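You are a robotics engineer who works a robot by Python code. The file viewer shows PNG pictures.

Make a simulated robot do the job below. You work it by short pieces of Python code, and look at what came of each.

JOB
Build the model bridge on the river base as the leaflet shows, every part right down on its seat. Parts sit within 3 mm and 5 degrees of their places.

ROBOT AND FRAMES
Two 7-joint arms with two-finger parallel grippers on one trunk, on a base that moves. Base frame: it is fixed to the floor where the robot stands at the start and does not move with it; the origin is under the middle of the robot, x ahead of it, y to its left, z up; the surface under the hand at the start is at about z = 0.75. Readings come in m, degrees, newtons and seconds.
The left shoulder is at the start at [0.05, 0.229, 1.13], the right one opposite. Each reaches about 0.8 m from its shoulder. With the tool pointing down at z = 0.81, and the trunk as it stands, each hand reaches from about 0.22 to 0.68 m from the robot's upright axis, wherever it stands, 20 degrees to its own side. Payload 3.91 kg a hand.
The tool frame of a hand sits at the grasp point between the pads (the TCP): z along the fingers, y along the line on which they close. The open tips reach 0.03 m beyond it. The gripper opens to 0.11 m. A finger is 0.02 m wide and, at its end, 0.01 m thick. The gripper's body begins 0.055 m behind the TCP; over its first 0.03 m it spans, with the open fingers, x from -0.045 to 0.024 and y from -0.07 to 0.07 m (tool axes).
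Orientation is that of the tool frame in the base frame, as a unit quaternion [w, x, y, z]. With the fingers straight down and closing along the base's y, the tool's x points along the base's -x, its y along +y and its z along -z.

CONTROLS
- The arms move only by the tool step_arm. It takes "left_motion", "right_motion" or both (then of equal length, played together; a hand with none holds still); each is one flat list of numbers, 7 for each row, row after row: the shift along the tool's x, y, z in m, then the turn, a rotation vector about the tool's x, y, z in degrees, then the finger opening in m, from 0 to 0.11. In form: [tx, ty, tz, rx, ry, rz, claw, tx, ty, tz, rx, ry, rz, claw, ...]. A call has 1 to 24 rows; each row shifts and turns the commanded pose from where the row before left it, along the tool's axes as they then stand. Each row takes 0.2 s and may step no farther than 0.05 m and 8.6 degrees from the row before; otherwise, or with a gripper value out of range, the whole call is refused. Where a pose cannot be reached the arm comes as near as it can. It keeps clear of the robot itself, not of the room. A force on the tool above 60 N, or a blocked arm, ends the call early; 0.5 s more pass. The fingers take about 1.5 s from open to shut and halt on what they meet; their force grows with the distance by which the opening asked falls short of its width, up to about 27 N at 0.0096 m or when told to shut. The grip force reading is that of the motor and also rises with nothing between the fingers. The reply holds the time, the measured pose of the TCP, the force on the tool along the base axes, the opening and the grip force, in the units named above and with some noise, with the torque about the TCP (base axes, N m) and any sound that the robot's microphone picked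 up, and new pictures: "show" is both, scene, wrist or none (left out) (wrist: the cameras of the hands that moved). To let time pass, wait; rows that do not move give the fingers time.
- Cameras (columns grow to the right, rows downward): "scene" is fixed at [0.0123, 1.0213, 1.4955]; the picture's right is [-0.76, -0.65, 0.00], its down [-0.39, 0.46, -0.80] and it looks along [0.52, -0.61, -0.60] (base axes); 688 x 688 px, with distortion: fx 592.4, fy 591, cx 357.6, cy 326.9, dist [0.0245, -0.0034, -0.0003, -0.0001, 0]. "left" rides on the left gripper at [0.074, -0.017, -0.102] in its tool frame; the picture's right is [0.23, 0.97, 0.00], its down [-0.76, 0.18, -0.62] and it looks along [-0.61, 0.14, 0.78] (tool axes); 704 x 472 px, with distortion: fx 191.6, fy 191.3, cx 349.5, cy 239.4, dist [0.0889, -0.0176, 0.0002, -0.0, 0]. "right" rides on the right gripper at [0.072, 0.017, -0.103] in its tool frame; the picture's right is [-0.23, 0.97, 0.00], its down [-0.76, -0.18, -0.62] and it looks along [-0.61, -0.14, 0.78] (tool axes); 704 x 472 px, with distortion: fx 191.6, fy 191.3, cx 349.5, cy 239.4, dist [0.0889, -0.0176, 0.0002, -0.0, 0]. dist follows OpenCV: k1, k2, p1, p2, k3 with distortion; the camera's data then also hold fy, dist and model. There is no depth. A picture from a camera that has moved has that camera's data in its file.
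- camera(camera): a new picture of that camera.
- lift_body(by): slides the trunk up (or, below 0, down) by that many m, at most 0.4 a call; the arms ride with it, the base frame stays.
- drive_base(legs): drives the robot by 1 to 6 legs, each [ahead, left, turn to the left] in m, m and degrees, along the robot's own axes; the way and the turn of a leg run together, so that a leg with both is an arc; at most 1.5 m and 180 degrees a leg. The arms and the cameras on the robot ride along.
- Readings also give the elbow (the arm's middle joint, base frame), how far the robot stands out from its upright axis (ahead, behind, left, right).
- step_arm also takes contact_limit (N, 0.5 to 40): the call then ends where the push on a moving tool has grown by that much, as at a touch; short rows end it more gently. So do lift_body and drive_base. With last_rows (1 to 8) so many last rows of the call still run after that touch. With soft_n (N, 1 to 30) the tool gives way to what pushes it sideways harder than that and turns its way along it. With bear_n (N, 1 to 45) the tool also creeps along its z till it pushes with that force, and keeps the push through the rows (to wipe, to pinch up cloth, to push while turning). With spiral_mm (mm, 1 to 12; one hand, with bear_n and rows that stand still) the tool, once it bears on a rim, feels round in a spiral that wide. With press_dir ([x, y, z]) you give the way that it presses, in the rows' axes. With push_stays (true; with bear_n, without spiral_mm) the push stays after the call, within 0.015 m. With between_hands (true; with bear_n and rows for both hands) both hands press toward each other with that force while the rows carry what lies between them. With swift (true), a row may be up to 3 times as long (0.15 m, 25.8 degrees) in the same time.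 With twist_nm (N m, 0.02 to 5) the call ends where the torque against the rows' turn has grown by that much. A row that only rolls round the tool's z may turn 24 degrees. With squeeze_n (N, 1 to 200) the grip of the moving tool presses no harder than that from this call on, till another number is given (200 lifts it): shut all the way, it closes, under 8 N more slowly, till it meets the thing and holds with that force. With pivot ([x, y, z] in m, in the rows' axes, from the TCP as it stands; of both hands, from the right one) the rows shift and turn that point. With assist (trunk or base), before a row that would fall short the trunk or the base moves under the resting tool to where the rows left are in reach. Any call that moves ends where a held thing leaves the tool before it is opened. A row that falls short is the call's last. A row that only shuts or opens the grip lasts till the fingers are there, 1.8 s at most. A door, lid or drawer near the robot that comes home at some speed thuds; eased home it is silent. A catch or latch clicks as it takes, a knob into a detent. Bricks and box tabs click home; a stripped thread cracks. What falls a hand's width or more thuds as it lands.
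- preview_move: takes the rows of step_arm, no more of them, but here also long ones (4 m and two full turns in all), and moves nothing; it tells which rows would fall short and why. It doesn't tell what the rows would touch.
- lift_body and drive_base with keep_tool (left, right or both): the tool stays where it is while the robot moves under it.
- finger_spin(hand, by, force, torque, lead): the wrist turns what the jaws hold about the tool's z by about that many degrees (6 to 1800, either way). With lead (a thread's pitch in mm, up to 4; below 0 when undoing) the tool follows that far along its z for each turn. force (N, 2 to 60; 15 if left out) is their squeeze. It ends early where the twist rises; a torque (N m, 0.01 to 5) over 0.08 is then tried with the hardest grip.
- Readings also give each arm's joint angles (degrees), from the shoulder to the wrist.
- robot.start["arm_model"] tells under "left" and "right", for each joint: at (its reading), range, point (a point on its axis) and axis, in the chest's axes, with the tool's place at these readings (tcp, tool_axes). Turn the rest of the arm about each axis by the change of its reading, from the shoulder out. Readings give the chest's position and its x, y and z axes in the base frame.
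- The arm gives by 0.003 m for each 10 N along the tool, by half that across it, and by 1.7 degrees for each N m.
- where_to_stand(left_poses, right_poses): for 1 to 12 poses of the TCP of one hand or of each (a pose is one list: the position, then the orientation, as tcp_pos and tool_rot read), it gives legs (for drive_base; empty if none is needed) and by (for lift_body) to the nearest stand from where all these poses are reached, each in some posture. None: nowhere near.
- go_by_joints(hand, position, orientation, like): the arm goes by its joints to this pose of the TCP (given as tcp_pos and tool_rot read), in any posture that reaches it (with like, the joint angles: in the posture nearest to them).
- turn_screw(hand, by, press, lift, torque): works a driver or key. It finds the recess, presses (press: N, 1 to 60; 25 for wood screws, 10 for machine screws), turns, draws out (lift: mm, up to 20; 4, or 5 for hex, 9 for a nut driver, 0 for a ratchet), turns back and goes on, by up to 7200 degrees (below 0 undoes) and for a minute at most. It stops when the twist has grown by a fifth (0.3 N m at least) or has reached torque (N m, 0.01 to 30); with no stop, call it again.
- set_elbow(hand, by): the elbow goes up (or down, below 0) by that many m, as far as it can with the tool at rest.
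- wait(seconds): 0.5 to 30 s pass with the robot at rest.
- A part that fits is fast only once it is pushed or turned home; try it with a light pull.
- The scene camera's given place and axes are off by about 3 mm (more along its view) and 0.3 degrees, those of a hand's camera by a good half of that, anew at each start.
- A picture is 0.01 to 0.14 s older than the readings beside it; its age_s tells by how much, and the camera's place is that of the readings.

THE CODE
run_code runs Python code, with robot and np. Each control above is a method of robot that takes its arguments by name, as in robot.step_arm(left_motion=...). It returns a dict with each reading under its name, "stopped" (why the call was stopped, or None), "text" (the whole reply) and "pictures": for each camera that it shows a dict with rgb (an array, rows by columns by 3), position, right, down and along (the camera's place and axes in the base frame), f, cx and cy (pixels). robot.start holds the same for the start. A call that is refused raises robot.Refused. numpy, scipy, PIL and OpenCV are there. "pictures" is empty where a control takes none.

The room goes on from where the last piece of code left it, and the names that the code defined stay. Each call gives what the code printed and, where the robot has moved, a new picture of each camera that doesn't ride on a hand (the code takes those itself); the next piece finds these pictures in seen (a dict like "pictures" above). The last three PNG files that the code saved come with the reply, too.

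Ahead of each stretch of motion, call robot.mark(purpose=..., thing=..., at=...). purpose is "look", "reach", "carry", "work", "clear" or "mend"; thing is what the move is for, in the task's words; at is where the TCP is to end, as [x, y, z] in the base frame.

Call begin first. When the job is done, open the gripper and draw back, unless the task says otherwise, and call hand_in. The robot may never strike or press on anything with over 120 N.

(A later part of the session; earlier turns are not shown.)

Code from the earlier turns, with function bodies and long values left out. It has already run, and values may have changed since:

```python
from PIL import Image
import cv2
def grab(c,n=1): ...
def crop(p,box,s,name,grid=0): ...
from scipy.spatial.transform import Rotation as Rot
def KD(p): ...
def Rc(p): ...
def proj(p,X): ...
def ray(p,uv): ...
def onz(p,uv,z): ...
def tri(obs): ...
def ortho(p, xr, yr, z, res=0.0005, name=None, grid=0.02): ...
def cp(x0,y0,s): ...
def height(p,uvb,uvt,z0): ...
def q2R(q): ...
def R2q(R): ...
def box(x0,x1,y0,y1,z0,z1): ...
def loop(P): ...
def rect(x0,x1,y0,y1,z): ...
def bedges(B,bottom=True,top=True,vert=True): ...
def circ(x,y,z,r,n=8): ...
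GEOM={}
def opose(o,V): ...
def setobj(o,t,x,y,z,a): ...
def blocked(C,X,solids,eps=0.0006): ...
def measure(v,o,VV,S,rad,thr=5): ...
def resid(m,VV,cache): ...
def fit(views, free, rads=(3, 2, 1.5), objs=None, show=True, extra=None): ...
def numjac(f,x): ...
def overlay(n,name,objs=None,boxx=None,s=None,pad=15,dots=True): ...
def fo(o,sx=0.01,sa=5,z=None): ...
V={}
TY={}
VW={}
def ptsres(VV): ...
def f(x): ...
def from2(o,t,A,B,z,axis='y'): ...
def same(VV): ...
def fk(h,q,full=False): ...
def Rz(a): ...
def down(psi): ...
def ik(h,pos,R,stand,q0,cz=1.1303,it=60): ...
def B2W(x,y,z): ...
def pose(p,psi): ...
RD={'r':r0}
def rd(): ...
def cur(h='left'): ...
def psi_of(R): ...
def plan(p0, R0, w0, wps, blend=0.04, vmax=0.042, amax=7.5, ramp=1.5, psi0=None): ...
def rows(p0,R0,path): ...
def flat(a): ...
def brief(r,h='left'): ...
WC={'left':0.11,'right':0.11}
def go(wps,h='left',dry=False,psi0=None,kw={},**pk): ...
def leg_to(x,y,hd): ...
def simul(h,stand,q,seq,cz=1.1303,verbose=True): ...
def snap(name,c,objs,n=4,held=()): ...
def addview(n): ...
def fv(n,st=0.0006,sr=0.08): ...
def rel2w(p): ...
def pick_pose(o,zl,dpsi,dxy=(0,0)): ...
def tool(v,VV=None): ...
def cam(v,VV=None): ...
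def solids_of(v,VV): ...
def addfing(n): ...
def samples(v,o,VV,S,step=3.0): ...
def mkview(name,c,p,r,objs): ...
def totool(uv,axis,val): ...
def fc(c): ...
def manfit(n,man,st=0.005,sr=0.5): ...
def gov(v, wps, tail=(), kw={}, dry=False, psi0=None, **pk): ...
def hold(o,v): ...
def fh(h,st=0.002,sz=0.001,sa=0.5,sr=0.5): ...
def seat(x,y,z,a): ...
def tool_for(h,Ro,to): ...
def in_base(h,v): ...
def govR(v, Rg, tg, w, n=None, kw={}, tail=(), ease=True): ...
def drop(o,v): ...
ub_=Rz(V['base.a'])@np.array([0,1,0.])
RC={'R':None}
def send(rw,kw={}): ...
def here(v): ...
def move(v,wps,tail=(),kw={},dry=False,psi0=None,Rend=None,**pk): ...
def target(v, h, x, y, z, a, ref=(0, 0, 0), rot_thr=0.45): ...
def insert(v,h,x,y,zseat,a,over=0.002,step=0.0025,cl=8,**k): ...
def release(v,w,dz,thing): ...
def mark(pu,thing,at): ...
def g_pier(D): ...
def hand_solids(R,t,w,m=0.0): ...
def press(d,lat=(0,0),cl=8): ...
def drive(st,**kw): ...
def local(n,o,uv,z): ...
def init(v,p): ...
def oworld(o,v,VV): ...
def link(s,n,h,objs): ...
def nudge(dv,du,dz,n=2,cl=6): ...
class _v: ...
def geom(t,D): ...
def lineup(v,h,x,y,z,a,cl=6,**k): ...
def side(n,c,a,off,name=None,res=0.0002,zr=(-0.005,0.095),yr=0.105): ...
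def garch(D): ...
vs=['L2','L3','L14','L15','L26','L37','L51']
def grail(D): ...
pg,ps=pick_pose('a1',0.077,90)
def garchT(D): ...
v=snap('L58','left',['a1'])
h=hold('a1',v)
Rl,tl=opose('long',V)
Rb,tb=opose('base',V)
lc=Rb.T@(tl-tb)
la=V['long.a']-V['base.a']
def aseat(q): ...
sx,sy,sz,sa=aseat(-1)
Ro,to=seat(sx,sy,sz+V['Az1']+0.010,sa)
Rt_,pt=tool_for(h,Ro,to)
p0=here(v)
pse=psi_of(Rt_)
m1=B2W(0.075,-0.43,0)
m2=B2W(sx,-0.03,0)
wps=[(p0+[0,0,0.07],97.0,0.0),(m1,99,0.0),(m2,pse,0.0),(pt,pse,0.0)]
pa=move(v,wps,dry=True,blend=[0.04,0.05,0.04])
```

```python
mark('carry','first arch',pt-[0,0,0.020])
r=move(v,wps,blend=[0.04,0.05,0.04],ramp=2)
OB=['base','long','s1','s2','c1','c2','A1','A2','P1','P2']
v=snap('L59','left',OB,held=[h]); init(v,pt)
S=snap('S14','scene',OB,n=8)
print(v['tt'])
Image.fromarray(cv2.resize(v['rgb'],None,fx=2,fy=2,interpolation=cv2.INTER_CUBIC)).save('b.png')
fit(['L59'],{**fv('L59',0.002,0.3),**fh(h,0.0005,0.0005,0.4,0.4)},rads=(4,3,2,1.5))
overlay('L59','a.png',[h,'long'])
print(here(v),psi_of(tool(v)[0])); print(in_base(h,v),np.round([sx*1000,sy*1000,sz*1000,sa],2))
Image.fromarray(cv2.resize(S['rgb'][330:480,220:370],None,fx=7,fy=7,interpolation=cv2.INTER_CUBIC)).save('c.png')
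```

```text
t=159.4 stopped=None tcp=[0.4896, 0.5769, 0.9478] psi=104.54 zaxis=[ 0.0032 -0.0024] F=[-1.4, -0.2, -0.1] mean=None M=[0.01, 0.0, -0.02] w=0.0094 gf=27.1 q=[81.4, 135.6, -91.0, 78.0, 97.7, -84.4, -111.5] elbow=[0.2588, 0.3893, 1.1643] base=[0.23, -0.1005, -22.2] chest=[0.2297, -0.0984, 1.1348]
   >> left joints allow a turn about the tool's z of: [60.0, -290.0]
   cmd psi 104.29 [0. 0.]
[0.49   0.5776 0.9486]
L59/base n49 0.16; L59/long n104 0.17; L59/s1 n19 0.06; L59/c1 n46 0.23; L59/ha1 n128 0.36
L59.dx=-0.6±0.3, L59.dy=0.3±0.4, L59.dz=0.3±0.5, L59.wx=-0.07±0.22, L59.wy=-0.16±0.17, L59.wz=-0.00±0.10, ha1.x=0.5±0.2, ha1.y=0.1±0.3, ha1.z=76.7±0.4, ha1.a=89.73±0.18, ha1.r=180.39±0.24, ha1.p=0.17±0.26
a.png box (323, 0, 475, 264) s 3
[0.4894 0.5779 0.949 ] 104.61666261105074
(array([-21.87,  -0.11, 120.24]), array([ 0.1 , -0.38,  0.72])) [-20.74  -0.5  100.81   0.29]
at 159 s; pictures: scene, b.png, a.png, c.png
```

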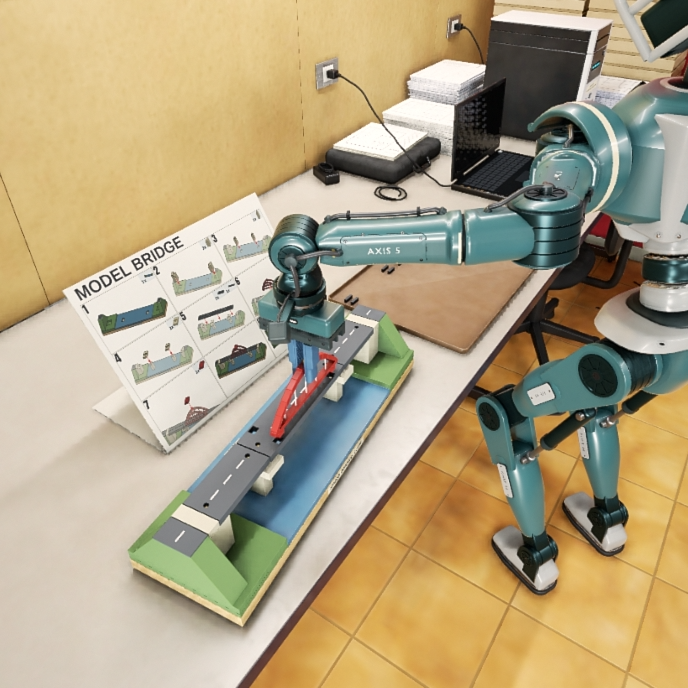

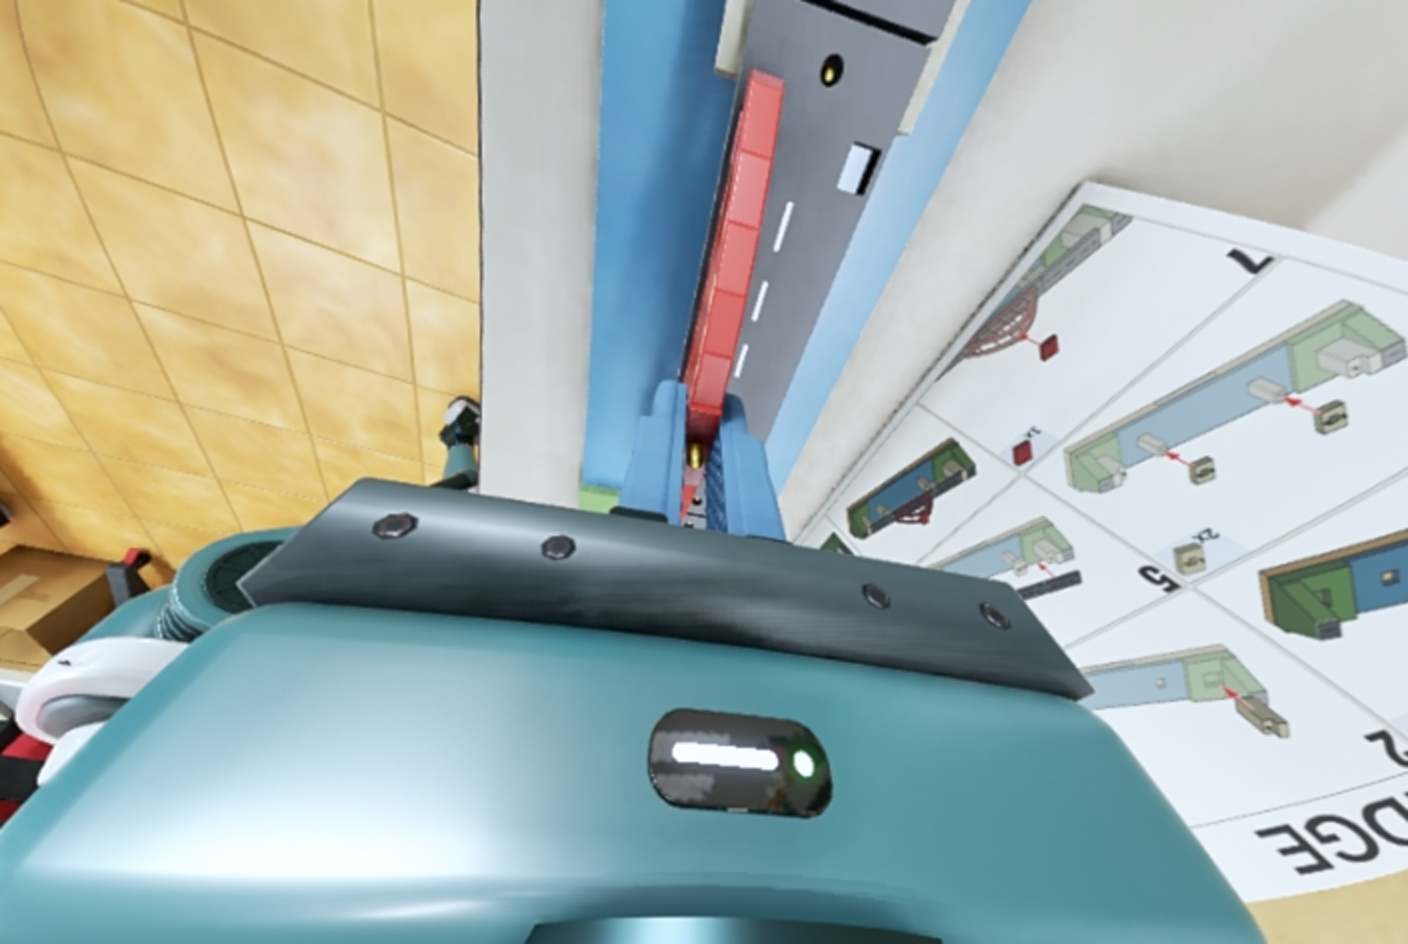

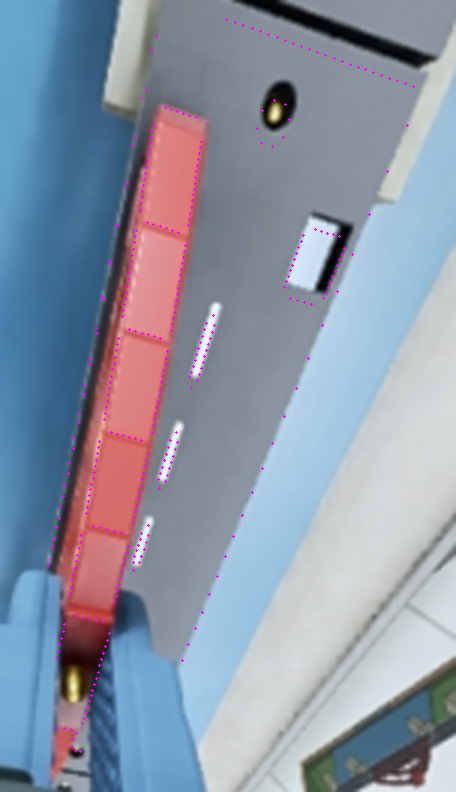

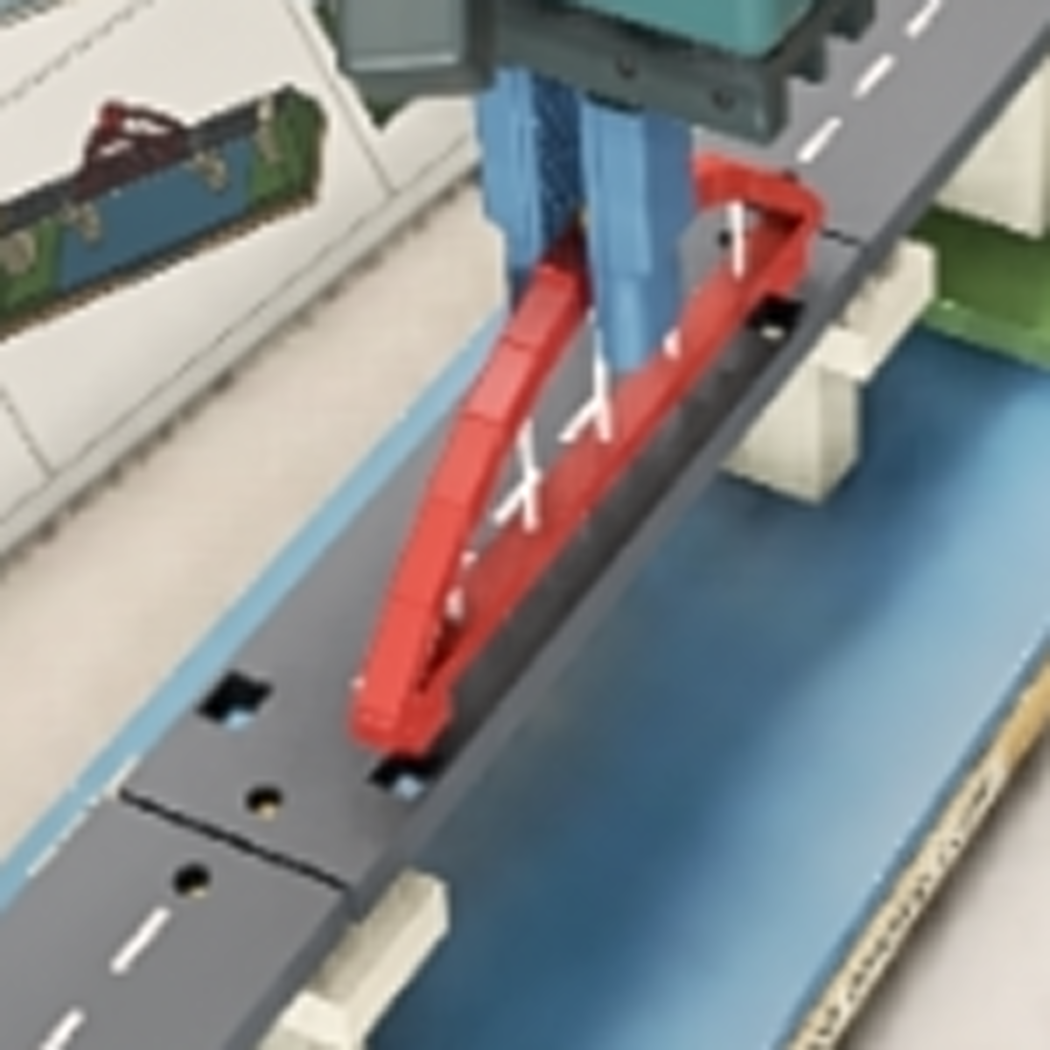

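```python
init(v,pt-0.0035*ub_); print(ub_)
fit(['L59'],{**fv('L59',0.003,0.3)},rads=(5,3,2,1.5),objs=OB)
print(here(v),psi_of(tool(v)[0])); print(in_base(h,v),np.round([sx*1000,sy*1000,sz*1000,sa],2))
overlay('L59','a.png',[h,'long','c1','base'],boxx=(340,0,480,130),s=8)
overlay('L59','b.png',OB+[h],boxx=(270,150,420,280),s=8)
```

```text
[-0.2448  0.9696  0.    ]
L59/base n50 0.13; L59/long n142 0.14; L59/s1 n30 0.14; L59/c1 n52 0.27
L59.dx=0.2±0.3, L59.dy=-2.3±0.4, L59.dz=0.2±0.4, L59.wx=0.05±0.20, L59.wy=-0.12±0.17, L59.wz=0.06±0.09
[0.4902 0.5753 0.9489] 104.68489718315904
(array([-21.78,  -2.66, 120.17]), array([ 0.23, -0.37,  0.79])) [-20.74  -0.5  100.81   0.29]
a.png box (340, 0, 480, 130) s 8
b.png box (270, 150, 420, 280) s 8
at 159 s; pictures: a.png, b.png
```

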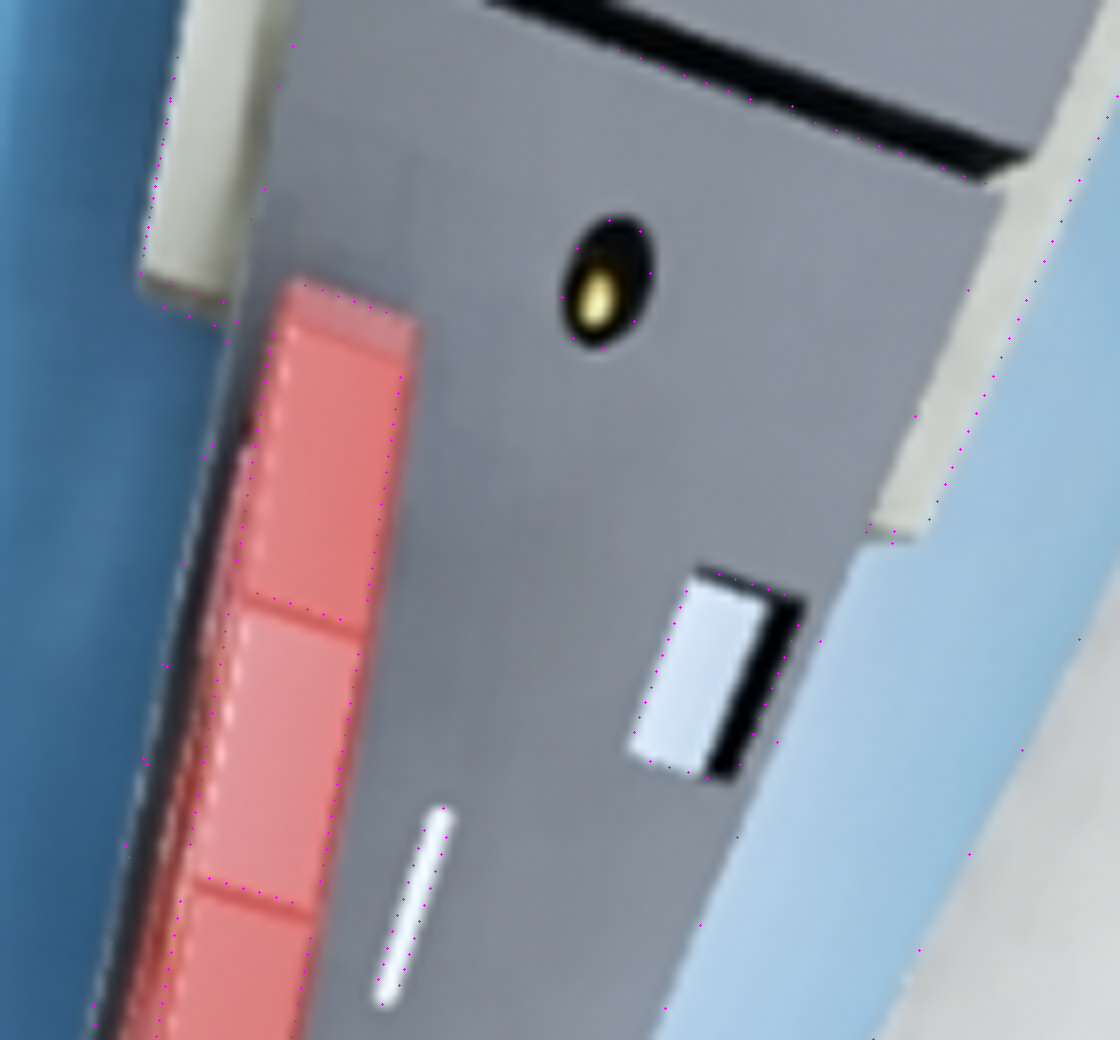

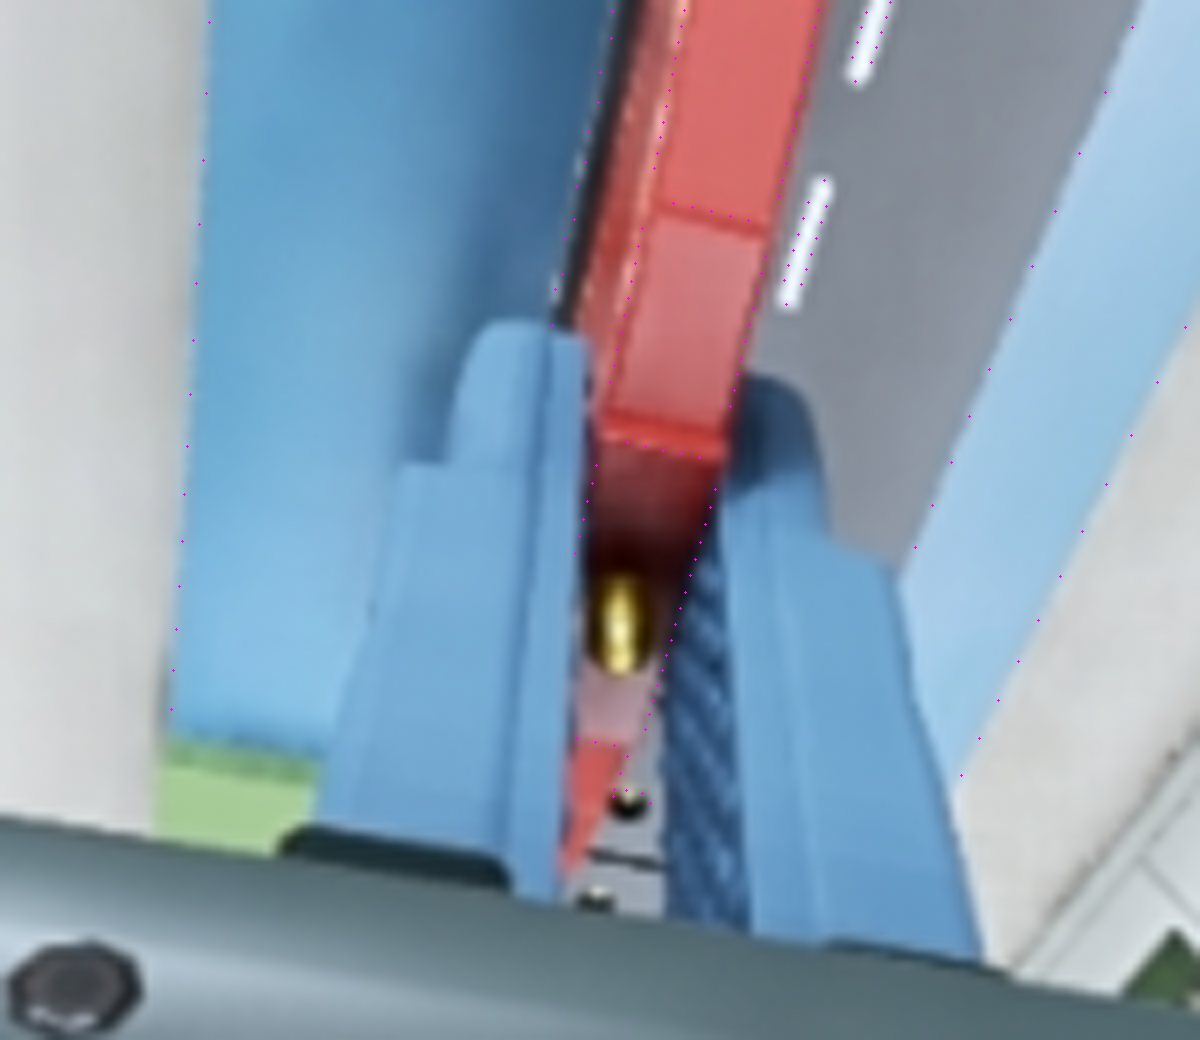

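```python
def garchU(D):
    S,E1=garch(D); _,E2=garchT(D); return S,np.concatenate([E1,E2])
GEOM['archU']=garchU
n1=len(garch(V)[1]); E2=garchT(V)[1]
isj=np.array([abs(e[0,0]-e[1,0])>0.005 and 0.02<abs(e[0,1])<0.085 for e in E2])
EM={'full':np.arange(n1),'top':n1+np.where(~isj)[0]}
if '_samples_b' not in globals(): _samples_b=samples
def samples(v,o,VV,S,step=3.0):
    idx,ts,u,tg=_samples_b(v,o,VV,S,step)
    if TY[o]=='archU' and len(idx):
        k=np.isin(idx,EM[v.get('em','full' if v['cam']=='scene' else 'top')]); return idx[k],ts[k],u[k],tg[k]
    return idx,ts,u,tg
for o in ('a1','a2',h): TY[o]='archU'
for n in vs: VW[n]['em']='full'
link(S,'L59',h,['long','s1','s2','c1','c2'])
S['mask']=[[(250,280),(350,280),(350,352),(322,352),(320,385),(305,385),(303,368),(288,376),(250,350)]]
overlay('S14','a.png',[h,'long'],boxx=(255,405,315,460),s=16)
overlay('S14','b.png',[h,'long'],boxx=(295,340,355,395),s=16)
```

```text
a.png box (255, 405, 315, 460) s 16
b.png box (295, 340, 355, 395) s 16
at 159 s; pictures: a.png, b.png
```

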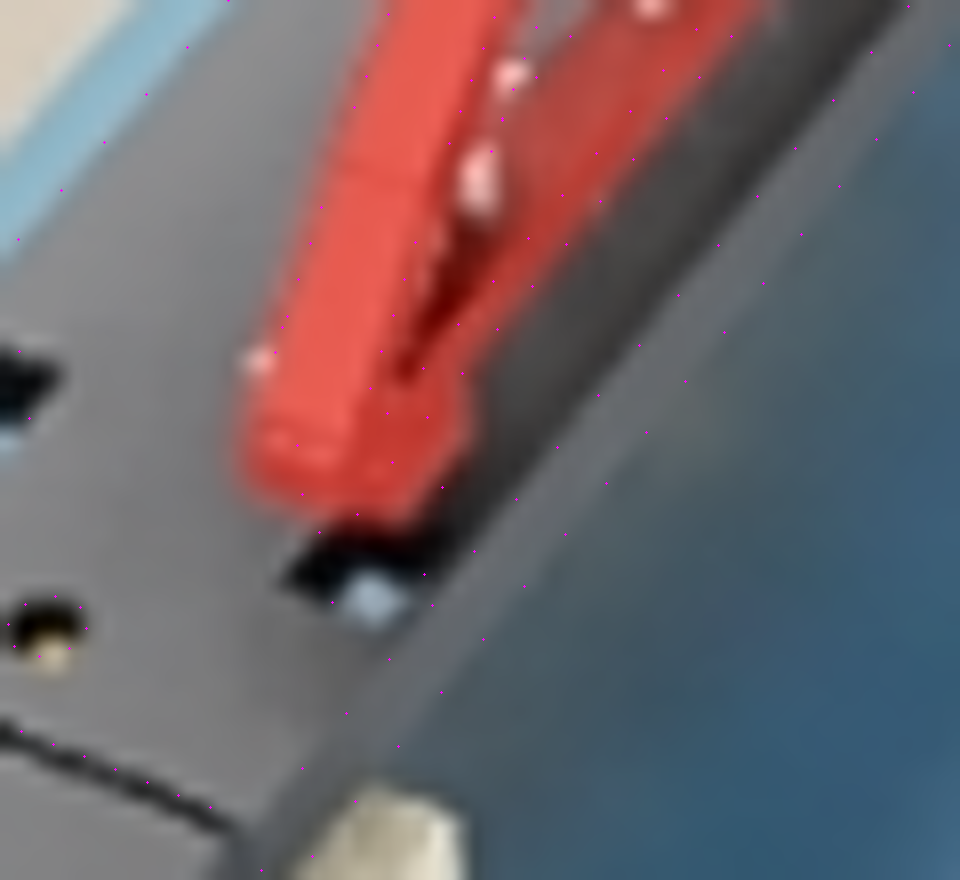

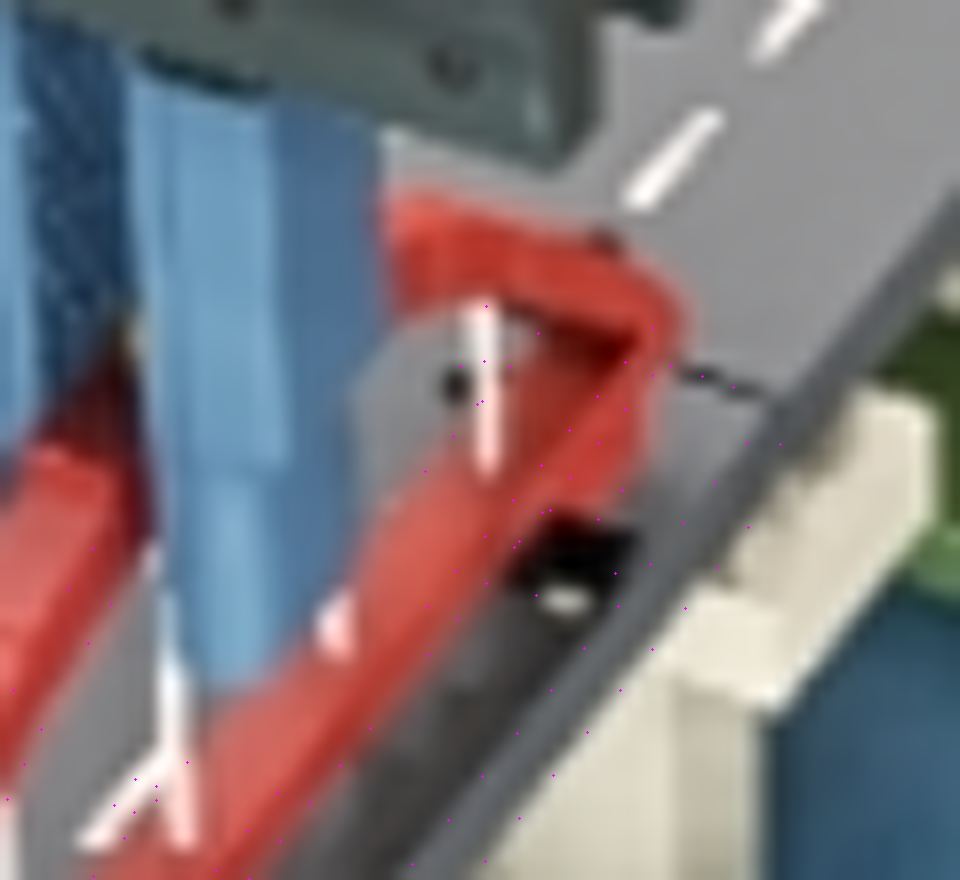

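```python
fit(['L57'],{**fv('L57',0.002,0.3),'AL':(0.0912,0.001),'Arx':(0.0049,0.0002)},rads=(2,1.5))
fit(['L58','L59','S14'],{**fv('L59',0.002,0.3),**fv('L58',0.001,0.3),**fh(h,0.001,0.0007,0.4,0.4)},rads=(2,1.5,1.5))
print(here(v),psi_of(tool(v)[0])); print(in_base(h,v),np.round([sx*1000,sy*1000,sz*1000,sa],2))
def feet(h,v,q):
    R,t=oworld(h,v,V); Rl,tl=opose('long',V)
    return [np.round((Rl.T@(R@np.array([0,s*V['Afu'],0])+t-tl)-[q*V['qx'],s*V['qy'],V['dh']])*1000,2) for s in (1,-1)]
print('feet L,R',feet(h,v,-1))
overlay('L59','a.png',[h],boxx=(340,25,410,135),s=9)
overlay('S14','b.png',[h,'long'],boxx=(255,340,350,460),s=9)
```

```text
L57/a1 n92 0.34
L57.dx=-0.3±0.4, L57.dy=-0.0±0.7, L57.dz=-0.5±1.3, L57.wx=-0.05±0.28, L57.wy=0.11±0.26, L57.wz=0.19±0.18, AL=91.4±0.7, Arx=5.0±0.1
L58/ha1 n114 0.58; L59/base n50 0.14; L59/long n143 0.16; L59/s1 n30 0.15; L59/c1 n52 0.23; L59/ha1 n113 0.54; S14/long n116 0.20; S14/s1 n132 0.16; S14/s2 n33 0.11; S14/c1 n25 0.40; S14/c2 n9 0.10; S14/ha1 n91 0.33
L59.dx=0.3±0.3, L59.dy=-2.1±0.3, L59.dz=0.3±0.4, L59.wx=-0.05±0.19, L59.wy=-0.04±0.15, L59.wz=0.05±0.09, L58.dx=-0.0±1.0, L58.dy=0.0±1.0, L58.dz=0.0±1.0, L58.wx=0.00±0.30, L58.wy=-0.00±0.30, L58.wz=-0.00±0.30, ha1.x=0.5±0.2, ha1.y=0.0±0.3, ha1.z=76.6±0.4, ha1.a=89.99±0.15, ha1.r=180.35±0.26, ha1.p=0.28±0.23
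[0.4903 0.5755 0.9489] 104.67442991575774
(array([-21.82,  -2.57, 120.3 ]), array([ 0.12, -0.38,  0.52])) [-20.74  -0.5  100.81   0.29]
feet L,R [array([-1.4 , -2.04,  9.65]), array([-0.78, -1.98,  9.73])]
a.png box (340, 25, 410, 135) s 9
b.png box (255, 340, 350, 460) s 9
at 159 s; pictures: a.png, b.png
```

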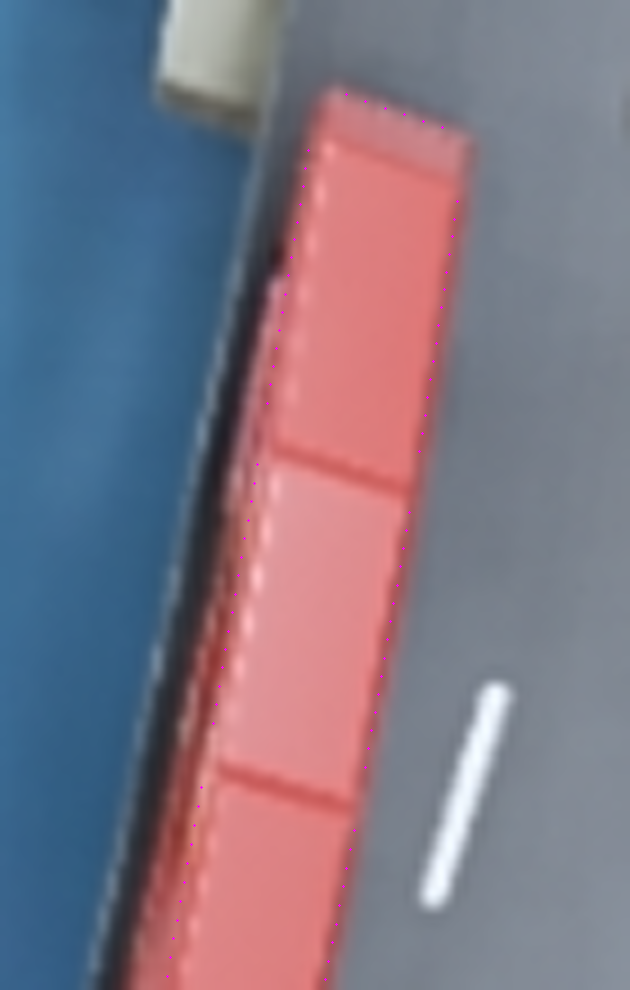

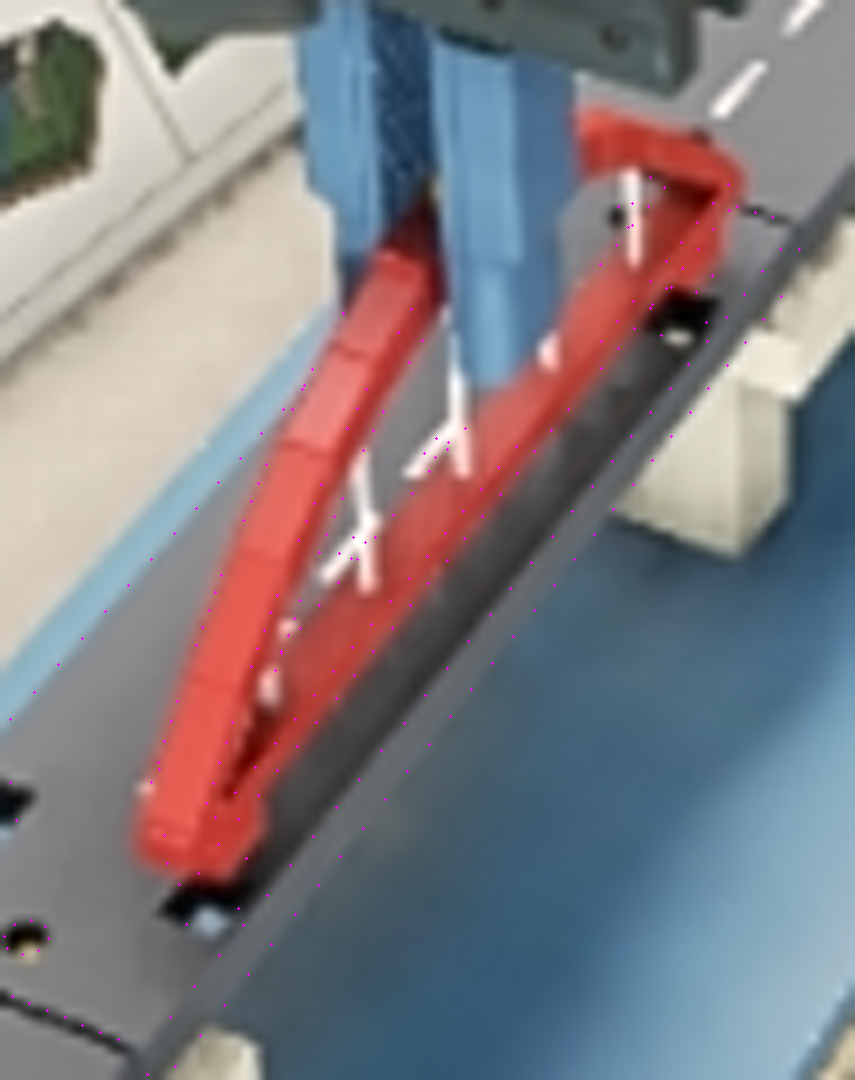

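```python
def shiftturn(v,dv,du,dz,dpsi=0,drv=None,n=2,cl=6):
    p0=here(v); d=Rz(V['base.a'])@np.array([dv,du,dz]); rv=np.radians([0,0,dpsi]) if drv is None else np.radians(drv)
    f=np.sin(np.arange(1,n+1)/n*np.pi/2)
    pa=[(p0+d*s,Rot.from_rotvec(rv*s).as_matrix()@RC['R'],WC['left']) for s in f]
    r=send(rows(p0,RC['R'],pa),dict(contact_limit=cl)); RD['tg']=p0+d; return r
r=shiftturn(v,0.0010,0.0020,-0.0065,-0.25)
v=snap('L60','left',OB,held=[h]); init(v,RD['tg'])
S=snap('S15','scene',OB,n=8); link(S,'L60',h,['long','s1','s2','c1','c2']); S['mask']=[[(250,280),(350,280),(350,354),(322,354),(320,388),(305,388),(303,371),(288,379),(250,350)]]
fit(['L60'],{**fv('L60',0.002,0.3)},rads=(4,3,2,1.5),objs=OB)
print(in_base(h,v),np.round([sx*1000,sy*1000,sz*1000,sa],2)); print('feet L,R',feet(h,v,-1))
fit(['L60','S15'],{**fv('L60',0.002,0.3),**fh(h,0.0004,0.0004,0.2,0.2)},rads=(2,1.5))
print(in_base(h,v),np.round([sx*1000,sy*1000,sz*1000,sa],2)); print('feet L,R',feet(h,v,-1))
overlay('L60','a.png',[h,'long','c1','base'],boxx=(340,0,480,130),s=8)
overlay('S15','b.png',[h,'long'],boxx=(255,340,350,460),s=9,dots=False)
```

```text
t=160.2 stopped=None tcp=[0.491, 0.5794, 0.9405] psi=104.06 zaxis=[ 0.0019 -0.004 ] F=[0.0, 0.0, -0.8] mean=None M=[-0.04, -0.01, -0.04] w=0.0094 gf=27.6 q=[82.1, 135.0, -92.2, 77.2, 97.5, -83.7, -112.3] elbow=[0.2602, 0.3866, 1.1586] base=[0.23, -0.1005, -22.2] chest=[0.2297, -0.0983, 1.1348]
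   >> left joints allow a turn about the tool's z of: [60.0, -290.0]
   cmd psi 104.04 [0. 0.]
L60/base n48 0.16; L60/long n144 0.15; L60/s1 n32 0.17; L60/c1 n54 0.26
L60.dx=-0.6±0.3, L60.dy=-2.1±0.3, L60.dz=-0.2±0.4, L60.wx=0.08±0.20, L60.wy=-0.17±0.16, L60.wz=-0.08±0.09
(array([-20.36,  -0.57, 113.29]), array([ 0.14, -0.46, -0.02])) [-20.74  -0.5  100.81   0.29]
feet L,R [array([ 0.81, -0.07,  2.67]), array([-0.04, -0.01,  2.68])]
L60/base n48 0.15; L60/long n144 0.16; L60/s1 n32 0.16; L60/c1 n54 0.25; L60/ha1 n110 0.30; S15/long n107 0.21; S15/s1 n132 0.17; S15/s2 n32 0.11; S15/c1 n25 0.41; S15/c2 n9 0.10; S15/ha1 n88 0.34
L60.dx=-0.5±0.3, L60.dy=-1.9±0.3, L60.dz=-0.1±0.4, L60.wx=-0.00±0.19, L60.wy=-0.11±0.15, L60.wz=-0.09±0.09, ha1.x=0.5±0.1, ha1.y=-0.2±0.2, ha1.z=76.5±0.3, ha1.a=90.01±0.12, ha1.r=180.38±0.17, ha1.p=0.40±0.15
(array([-20.54,  -0.5 , 113.44]), array([ 0.11, -0.5 , -0.05])) [-20.74  -0.5  100.81   0.29]
feet L,R [array([0.67, 0.01, 2.78]), array([-0.27,  0.07,  2.87])]
a.png box (340, 0, 480, 130) s 8
b.png box (255, 340, 350, 460) s 9
at 160 s; pictures: scene, a.png, b.png
```

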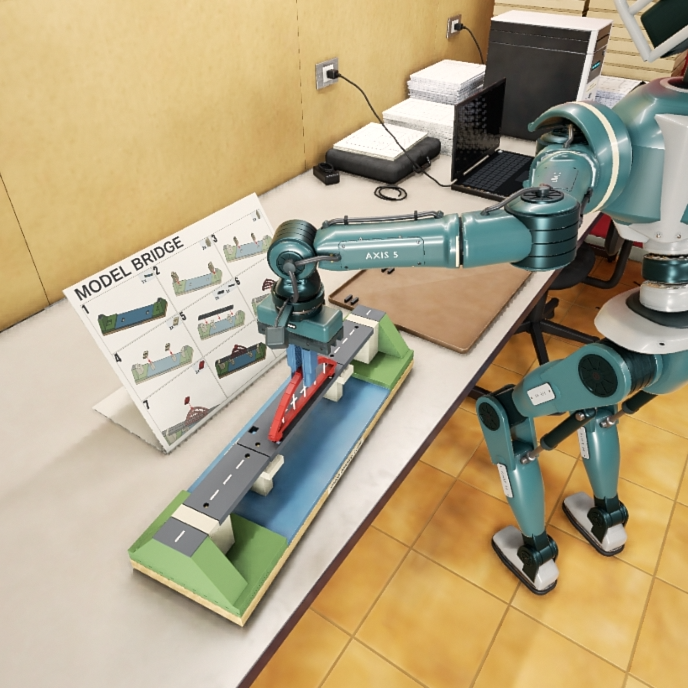

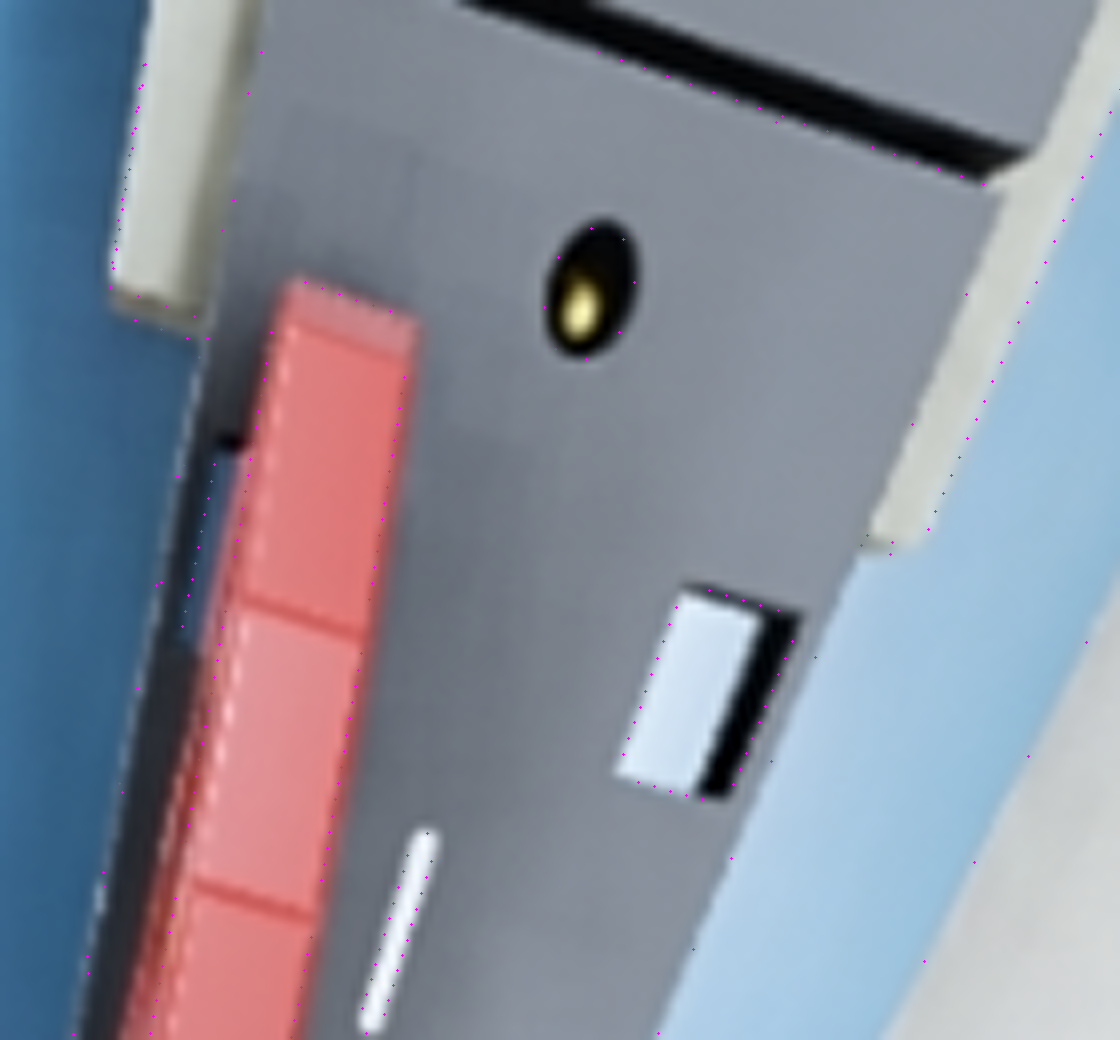

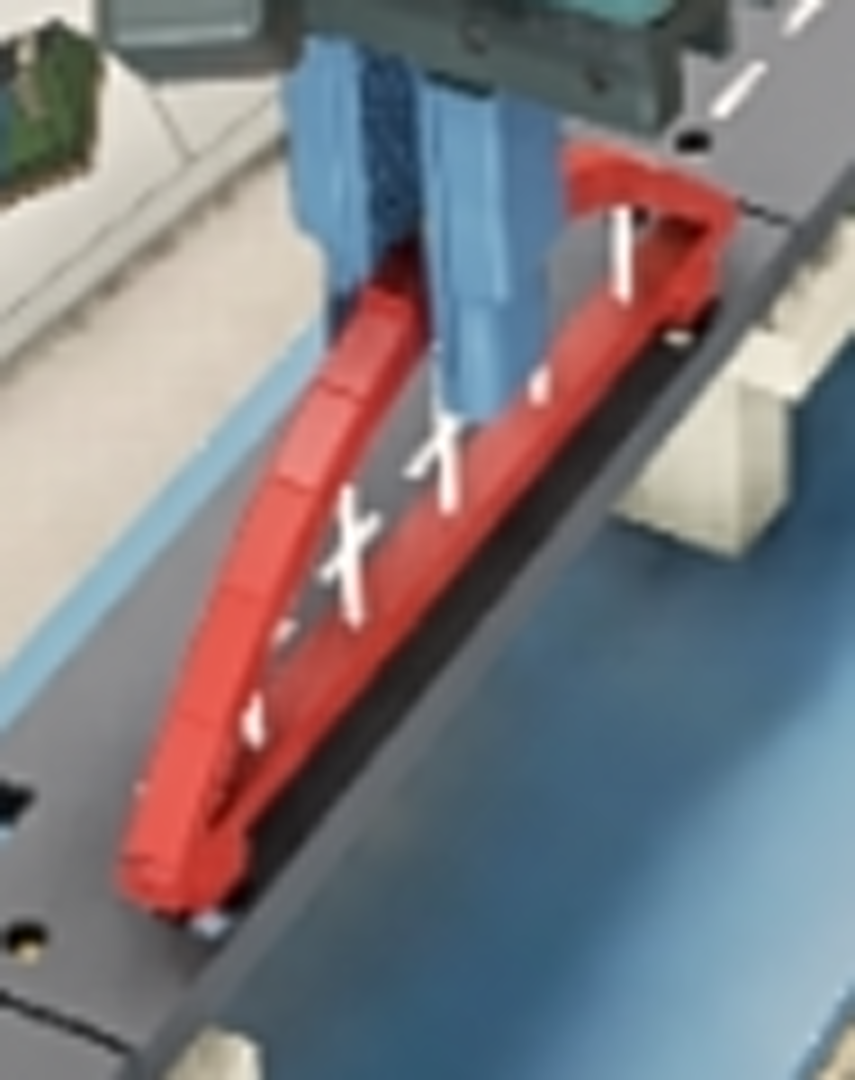

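```python
def ins2(v,dv,du,dz,dpsi=0,drv=None,first=0.0008,step=0.002,cl=6):
    p0=here(v); d=Rz(V['base.a'])@np.array([dv,du,0]); rv=np.radians([0,0,dpsi]) if drv is None else np.radians(drv)
    n=int(np.ceil((dz-first)/step)); zs=np.r_[first,first+(dz-first)*np.arange(1,n+1)/n]
    pa=[(p0+d-[0,0,z],Rot.from_rotvec(rv).as_matrix()@RC['R'],WC['left']) for z in zs]
    RD['tg']=pa[-1][0]
    return send(rows(p0,RC['R'],pa+[pa[-1]]*2),dict(contact_limit=cl))
r=ins2(v,-0.00045,0,0.0142,0.22)
v=snap('L61','left',OB,held=[h]); init(v,np.array(RD['tg'])+[0,0,0.0015])
S=snap('S16','scene',OB,n=8); link(S,'L61',h,['long','s1','s2','c1','c2']); S['mask']=[[(250,280),(350,280),(350,360),(322,360),(320,394),(305,394),(303,377),(288,385),(250,356)]]
print(v['tt'],RD['tg'])
fit(['L61'],{**fv('L61',0.003,0.3)},rads=(5,3,2,1.5),objs=OB)
print(in_base(h,v),np.round([sx*1000,sy*1000,sz*1000,sa],2)); print('feet L,R',feet(h,v,-1))
overlay('L61','a.png',[h,'long','c1','base'],boxx=(330,0,490,140),s=7)
overlay('S16','b.png',[h,'long'],boxx=(255,340,350,460),s=9,dots=False)
```

```text
t=162.7 stopped=stopped in row 10 (left hand): the force on the tool changed by as much as was asked; the commanded pose now lies on the row's line, as far along as the tool got tcp=[0.4894, 0.5789, 0.9306] psi=104.06 zaxis=[ 0.0016 -0.0012] F=[0.5, 0.2, 1.4] mean=[-0.58, 0.72, 6.77] M=[0.05, -0.01, 0.02] w=0.0094 gf=26.9 q=[83.0, 135.1, -94.0, 77.5, 97.0, -82.3, -112.2] elbow=[0.2593, 0.3876, 1.1587] base=[0.23, -0.1005, -22.2] chest=[0.2297, -0.0985, 1.1347]
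   >> left joints allow a turn about the tool's z of: [60.0, -290.0]
   >> stopped in row 10 (left hand): the force on the tool changed by as much as was asked; the commanded pose now lies on the row's line, as far along as the tool got
   cmd psi 104.04 [0. 0.]
[0.4893 0.5784 0.9296] [0.4908 0.5778 0.9278]
L61/base n48 0.10; L61/long n142 0.16; L61/s1 n23 0.15; L61/c1 n52 0.28
L61.dx=0.8±0.3, L61.dy=-0.8±0.3, L61.dz=1.6±0.4, L61.wx=-0.09±0.20, L61.wy=-0.15±0.15, L61.wz=0.08±0.09
(array([-21.61,  -0.5 , 102.64]), array([ 0.11, -0.58,  0.03])) [-20.74  -0.5  100.81   0.29]
feet L,R [array([-0.51, -0.02, -8.03]), array([-1.22,  0.04, -7.93])]
a.png box (330, 0, 490, 140) s 7
b.png box (255, 340, 350, 460) s 9
at 163 s; pictures: scene, a.png, b.png
```

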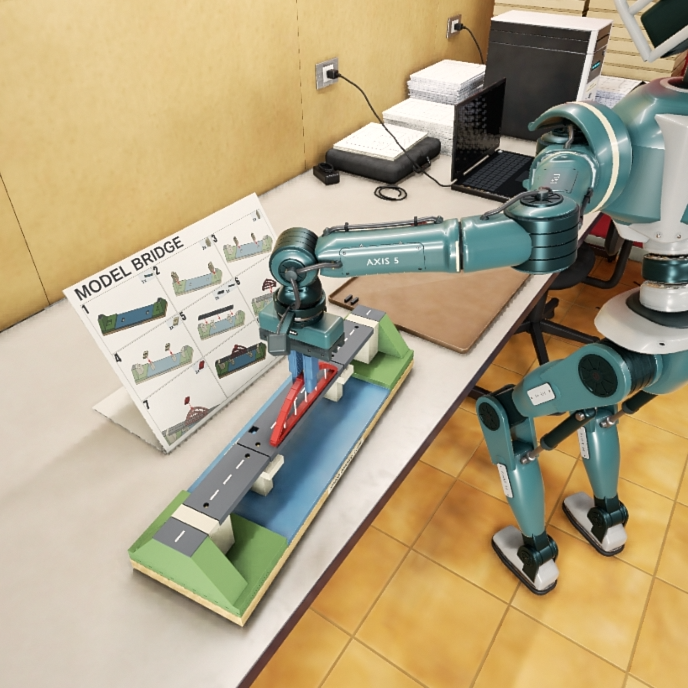

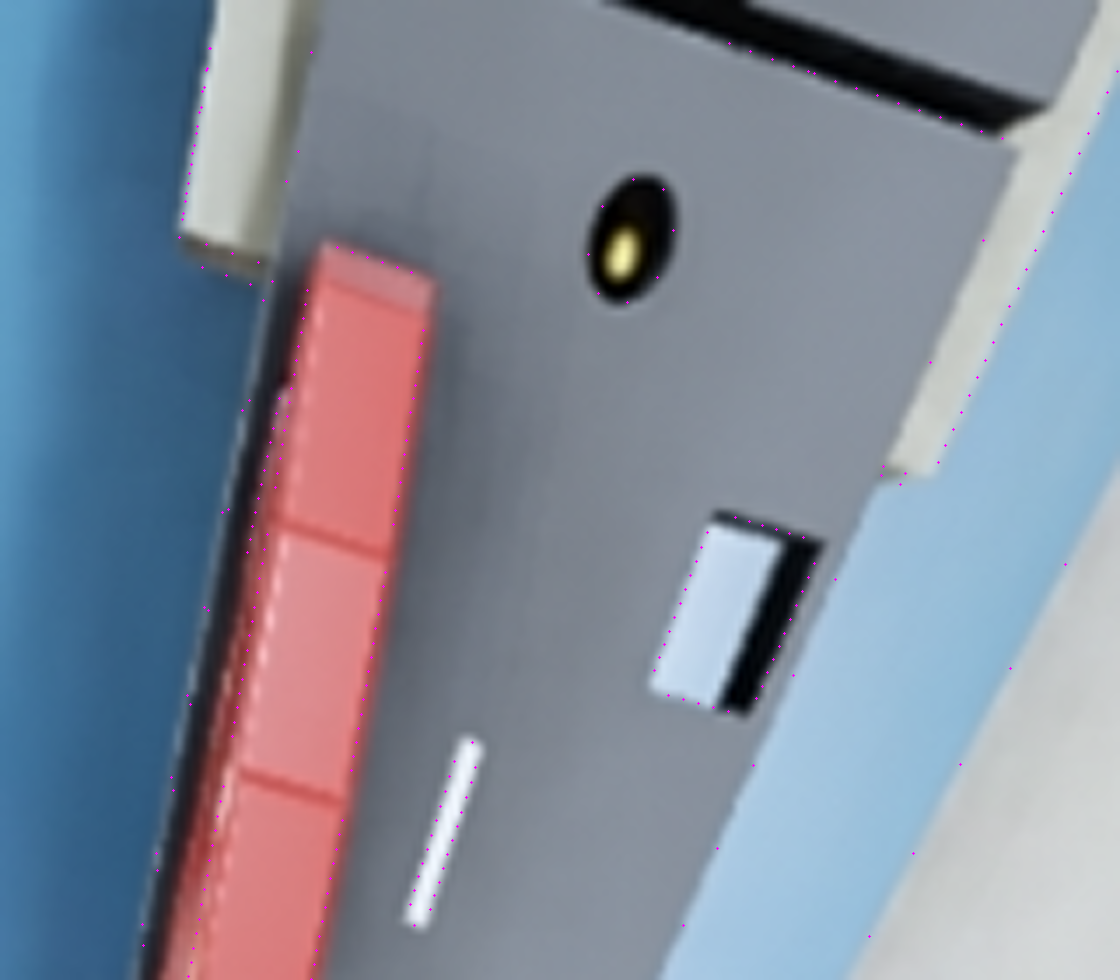

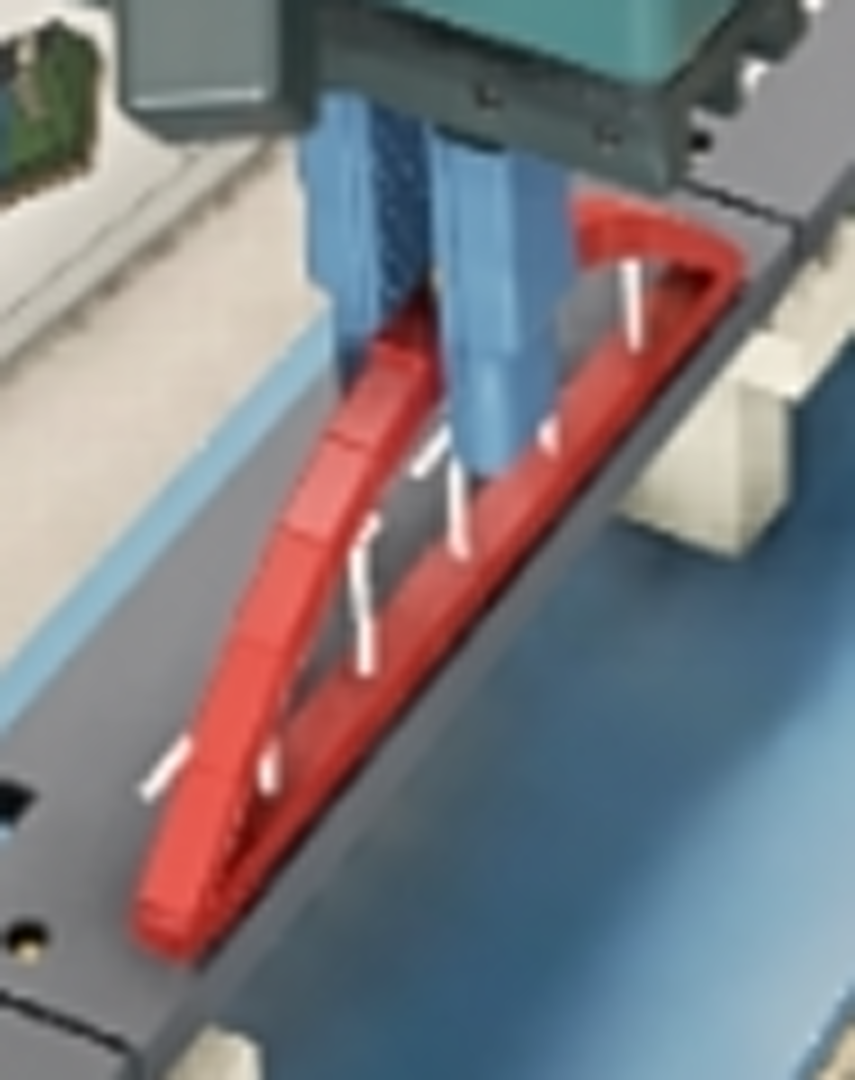

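```python
sav={k:V[k] for k in V if k.startswith('long.') or k.startswith(h+'.')}
fit(['L61','S16'],{**fv('L61',0.002,0.3),**fh(h,0.0004,0.0005,0.2,0.3),**fo('long',0.0007,0.3,0.0003)},rads=(2,1.5,1.5))
print(in_base(h,v),in_base('long',v)); print('feet L,R',feet(h,v,-1))
overlay('S16','a.png',[h,'long'],boxx=(262,400,322,455),s=18,dots=True)
overlay('S16','b.png',[h,'long'],boxx=(295,350,355,405),s=18,dots=True)
overlay('L26','c.png',['a2'],boxx=(120,0,275,150),s=7)
```

```text
L61/base n48 0.10; L61/long n141 0.15; L61/s1 n23 0.17; L61/c1 n52 0.25; L61/ha1 n111 0.25; S16/long n104 0.17; S16/s1 n133 0.18; S16/s2 n22 0.10; S16/c1 n25 0.39; S16/c2 n9 0.05; S16/ha1 n96 0.21
L61.dx=0.9±0.3, L61.dy=-0.7±0.3, L61.dz=1.5±0.4, L61.wx=-0.12±0.20, L61.wy=-0.09±0.16, L61.wz=0.07±0.10, ha1.x=0.6±0.1, ha1.y=-0.2±0.2, ha1.z=76.5±0.4, ha1.a=90.04±0.12, ha1.r=180.40±0.22, ha1.p=0.47±0.18, long.x=511.2±0.2, long.y=583.3±0.1, long.a=14.42±0.11, long.z=851.2±0.2
(array([-21.56,  -0.44, 102.62]), array([ 0.11, -0.6 , -0.01])) (array([ 0.2 , -0.35, 99.16]), array([0.15, 0.  , 0.25]))
feet L,R [array([-0.51, -0.02, -7.97]), array([-1.2 ,  0.04, -7.88])]
a.png box (262, 400, 322, 455) s 18
b.png box (295, 350, 355, 405) s 18
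c.png box (120, 0, 275, 150) s 7
at 163 s; pictures: a.png, b.png, c.png
```

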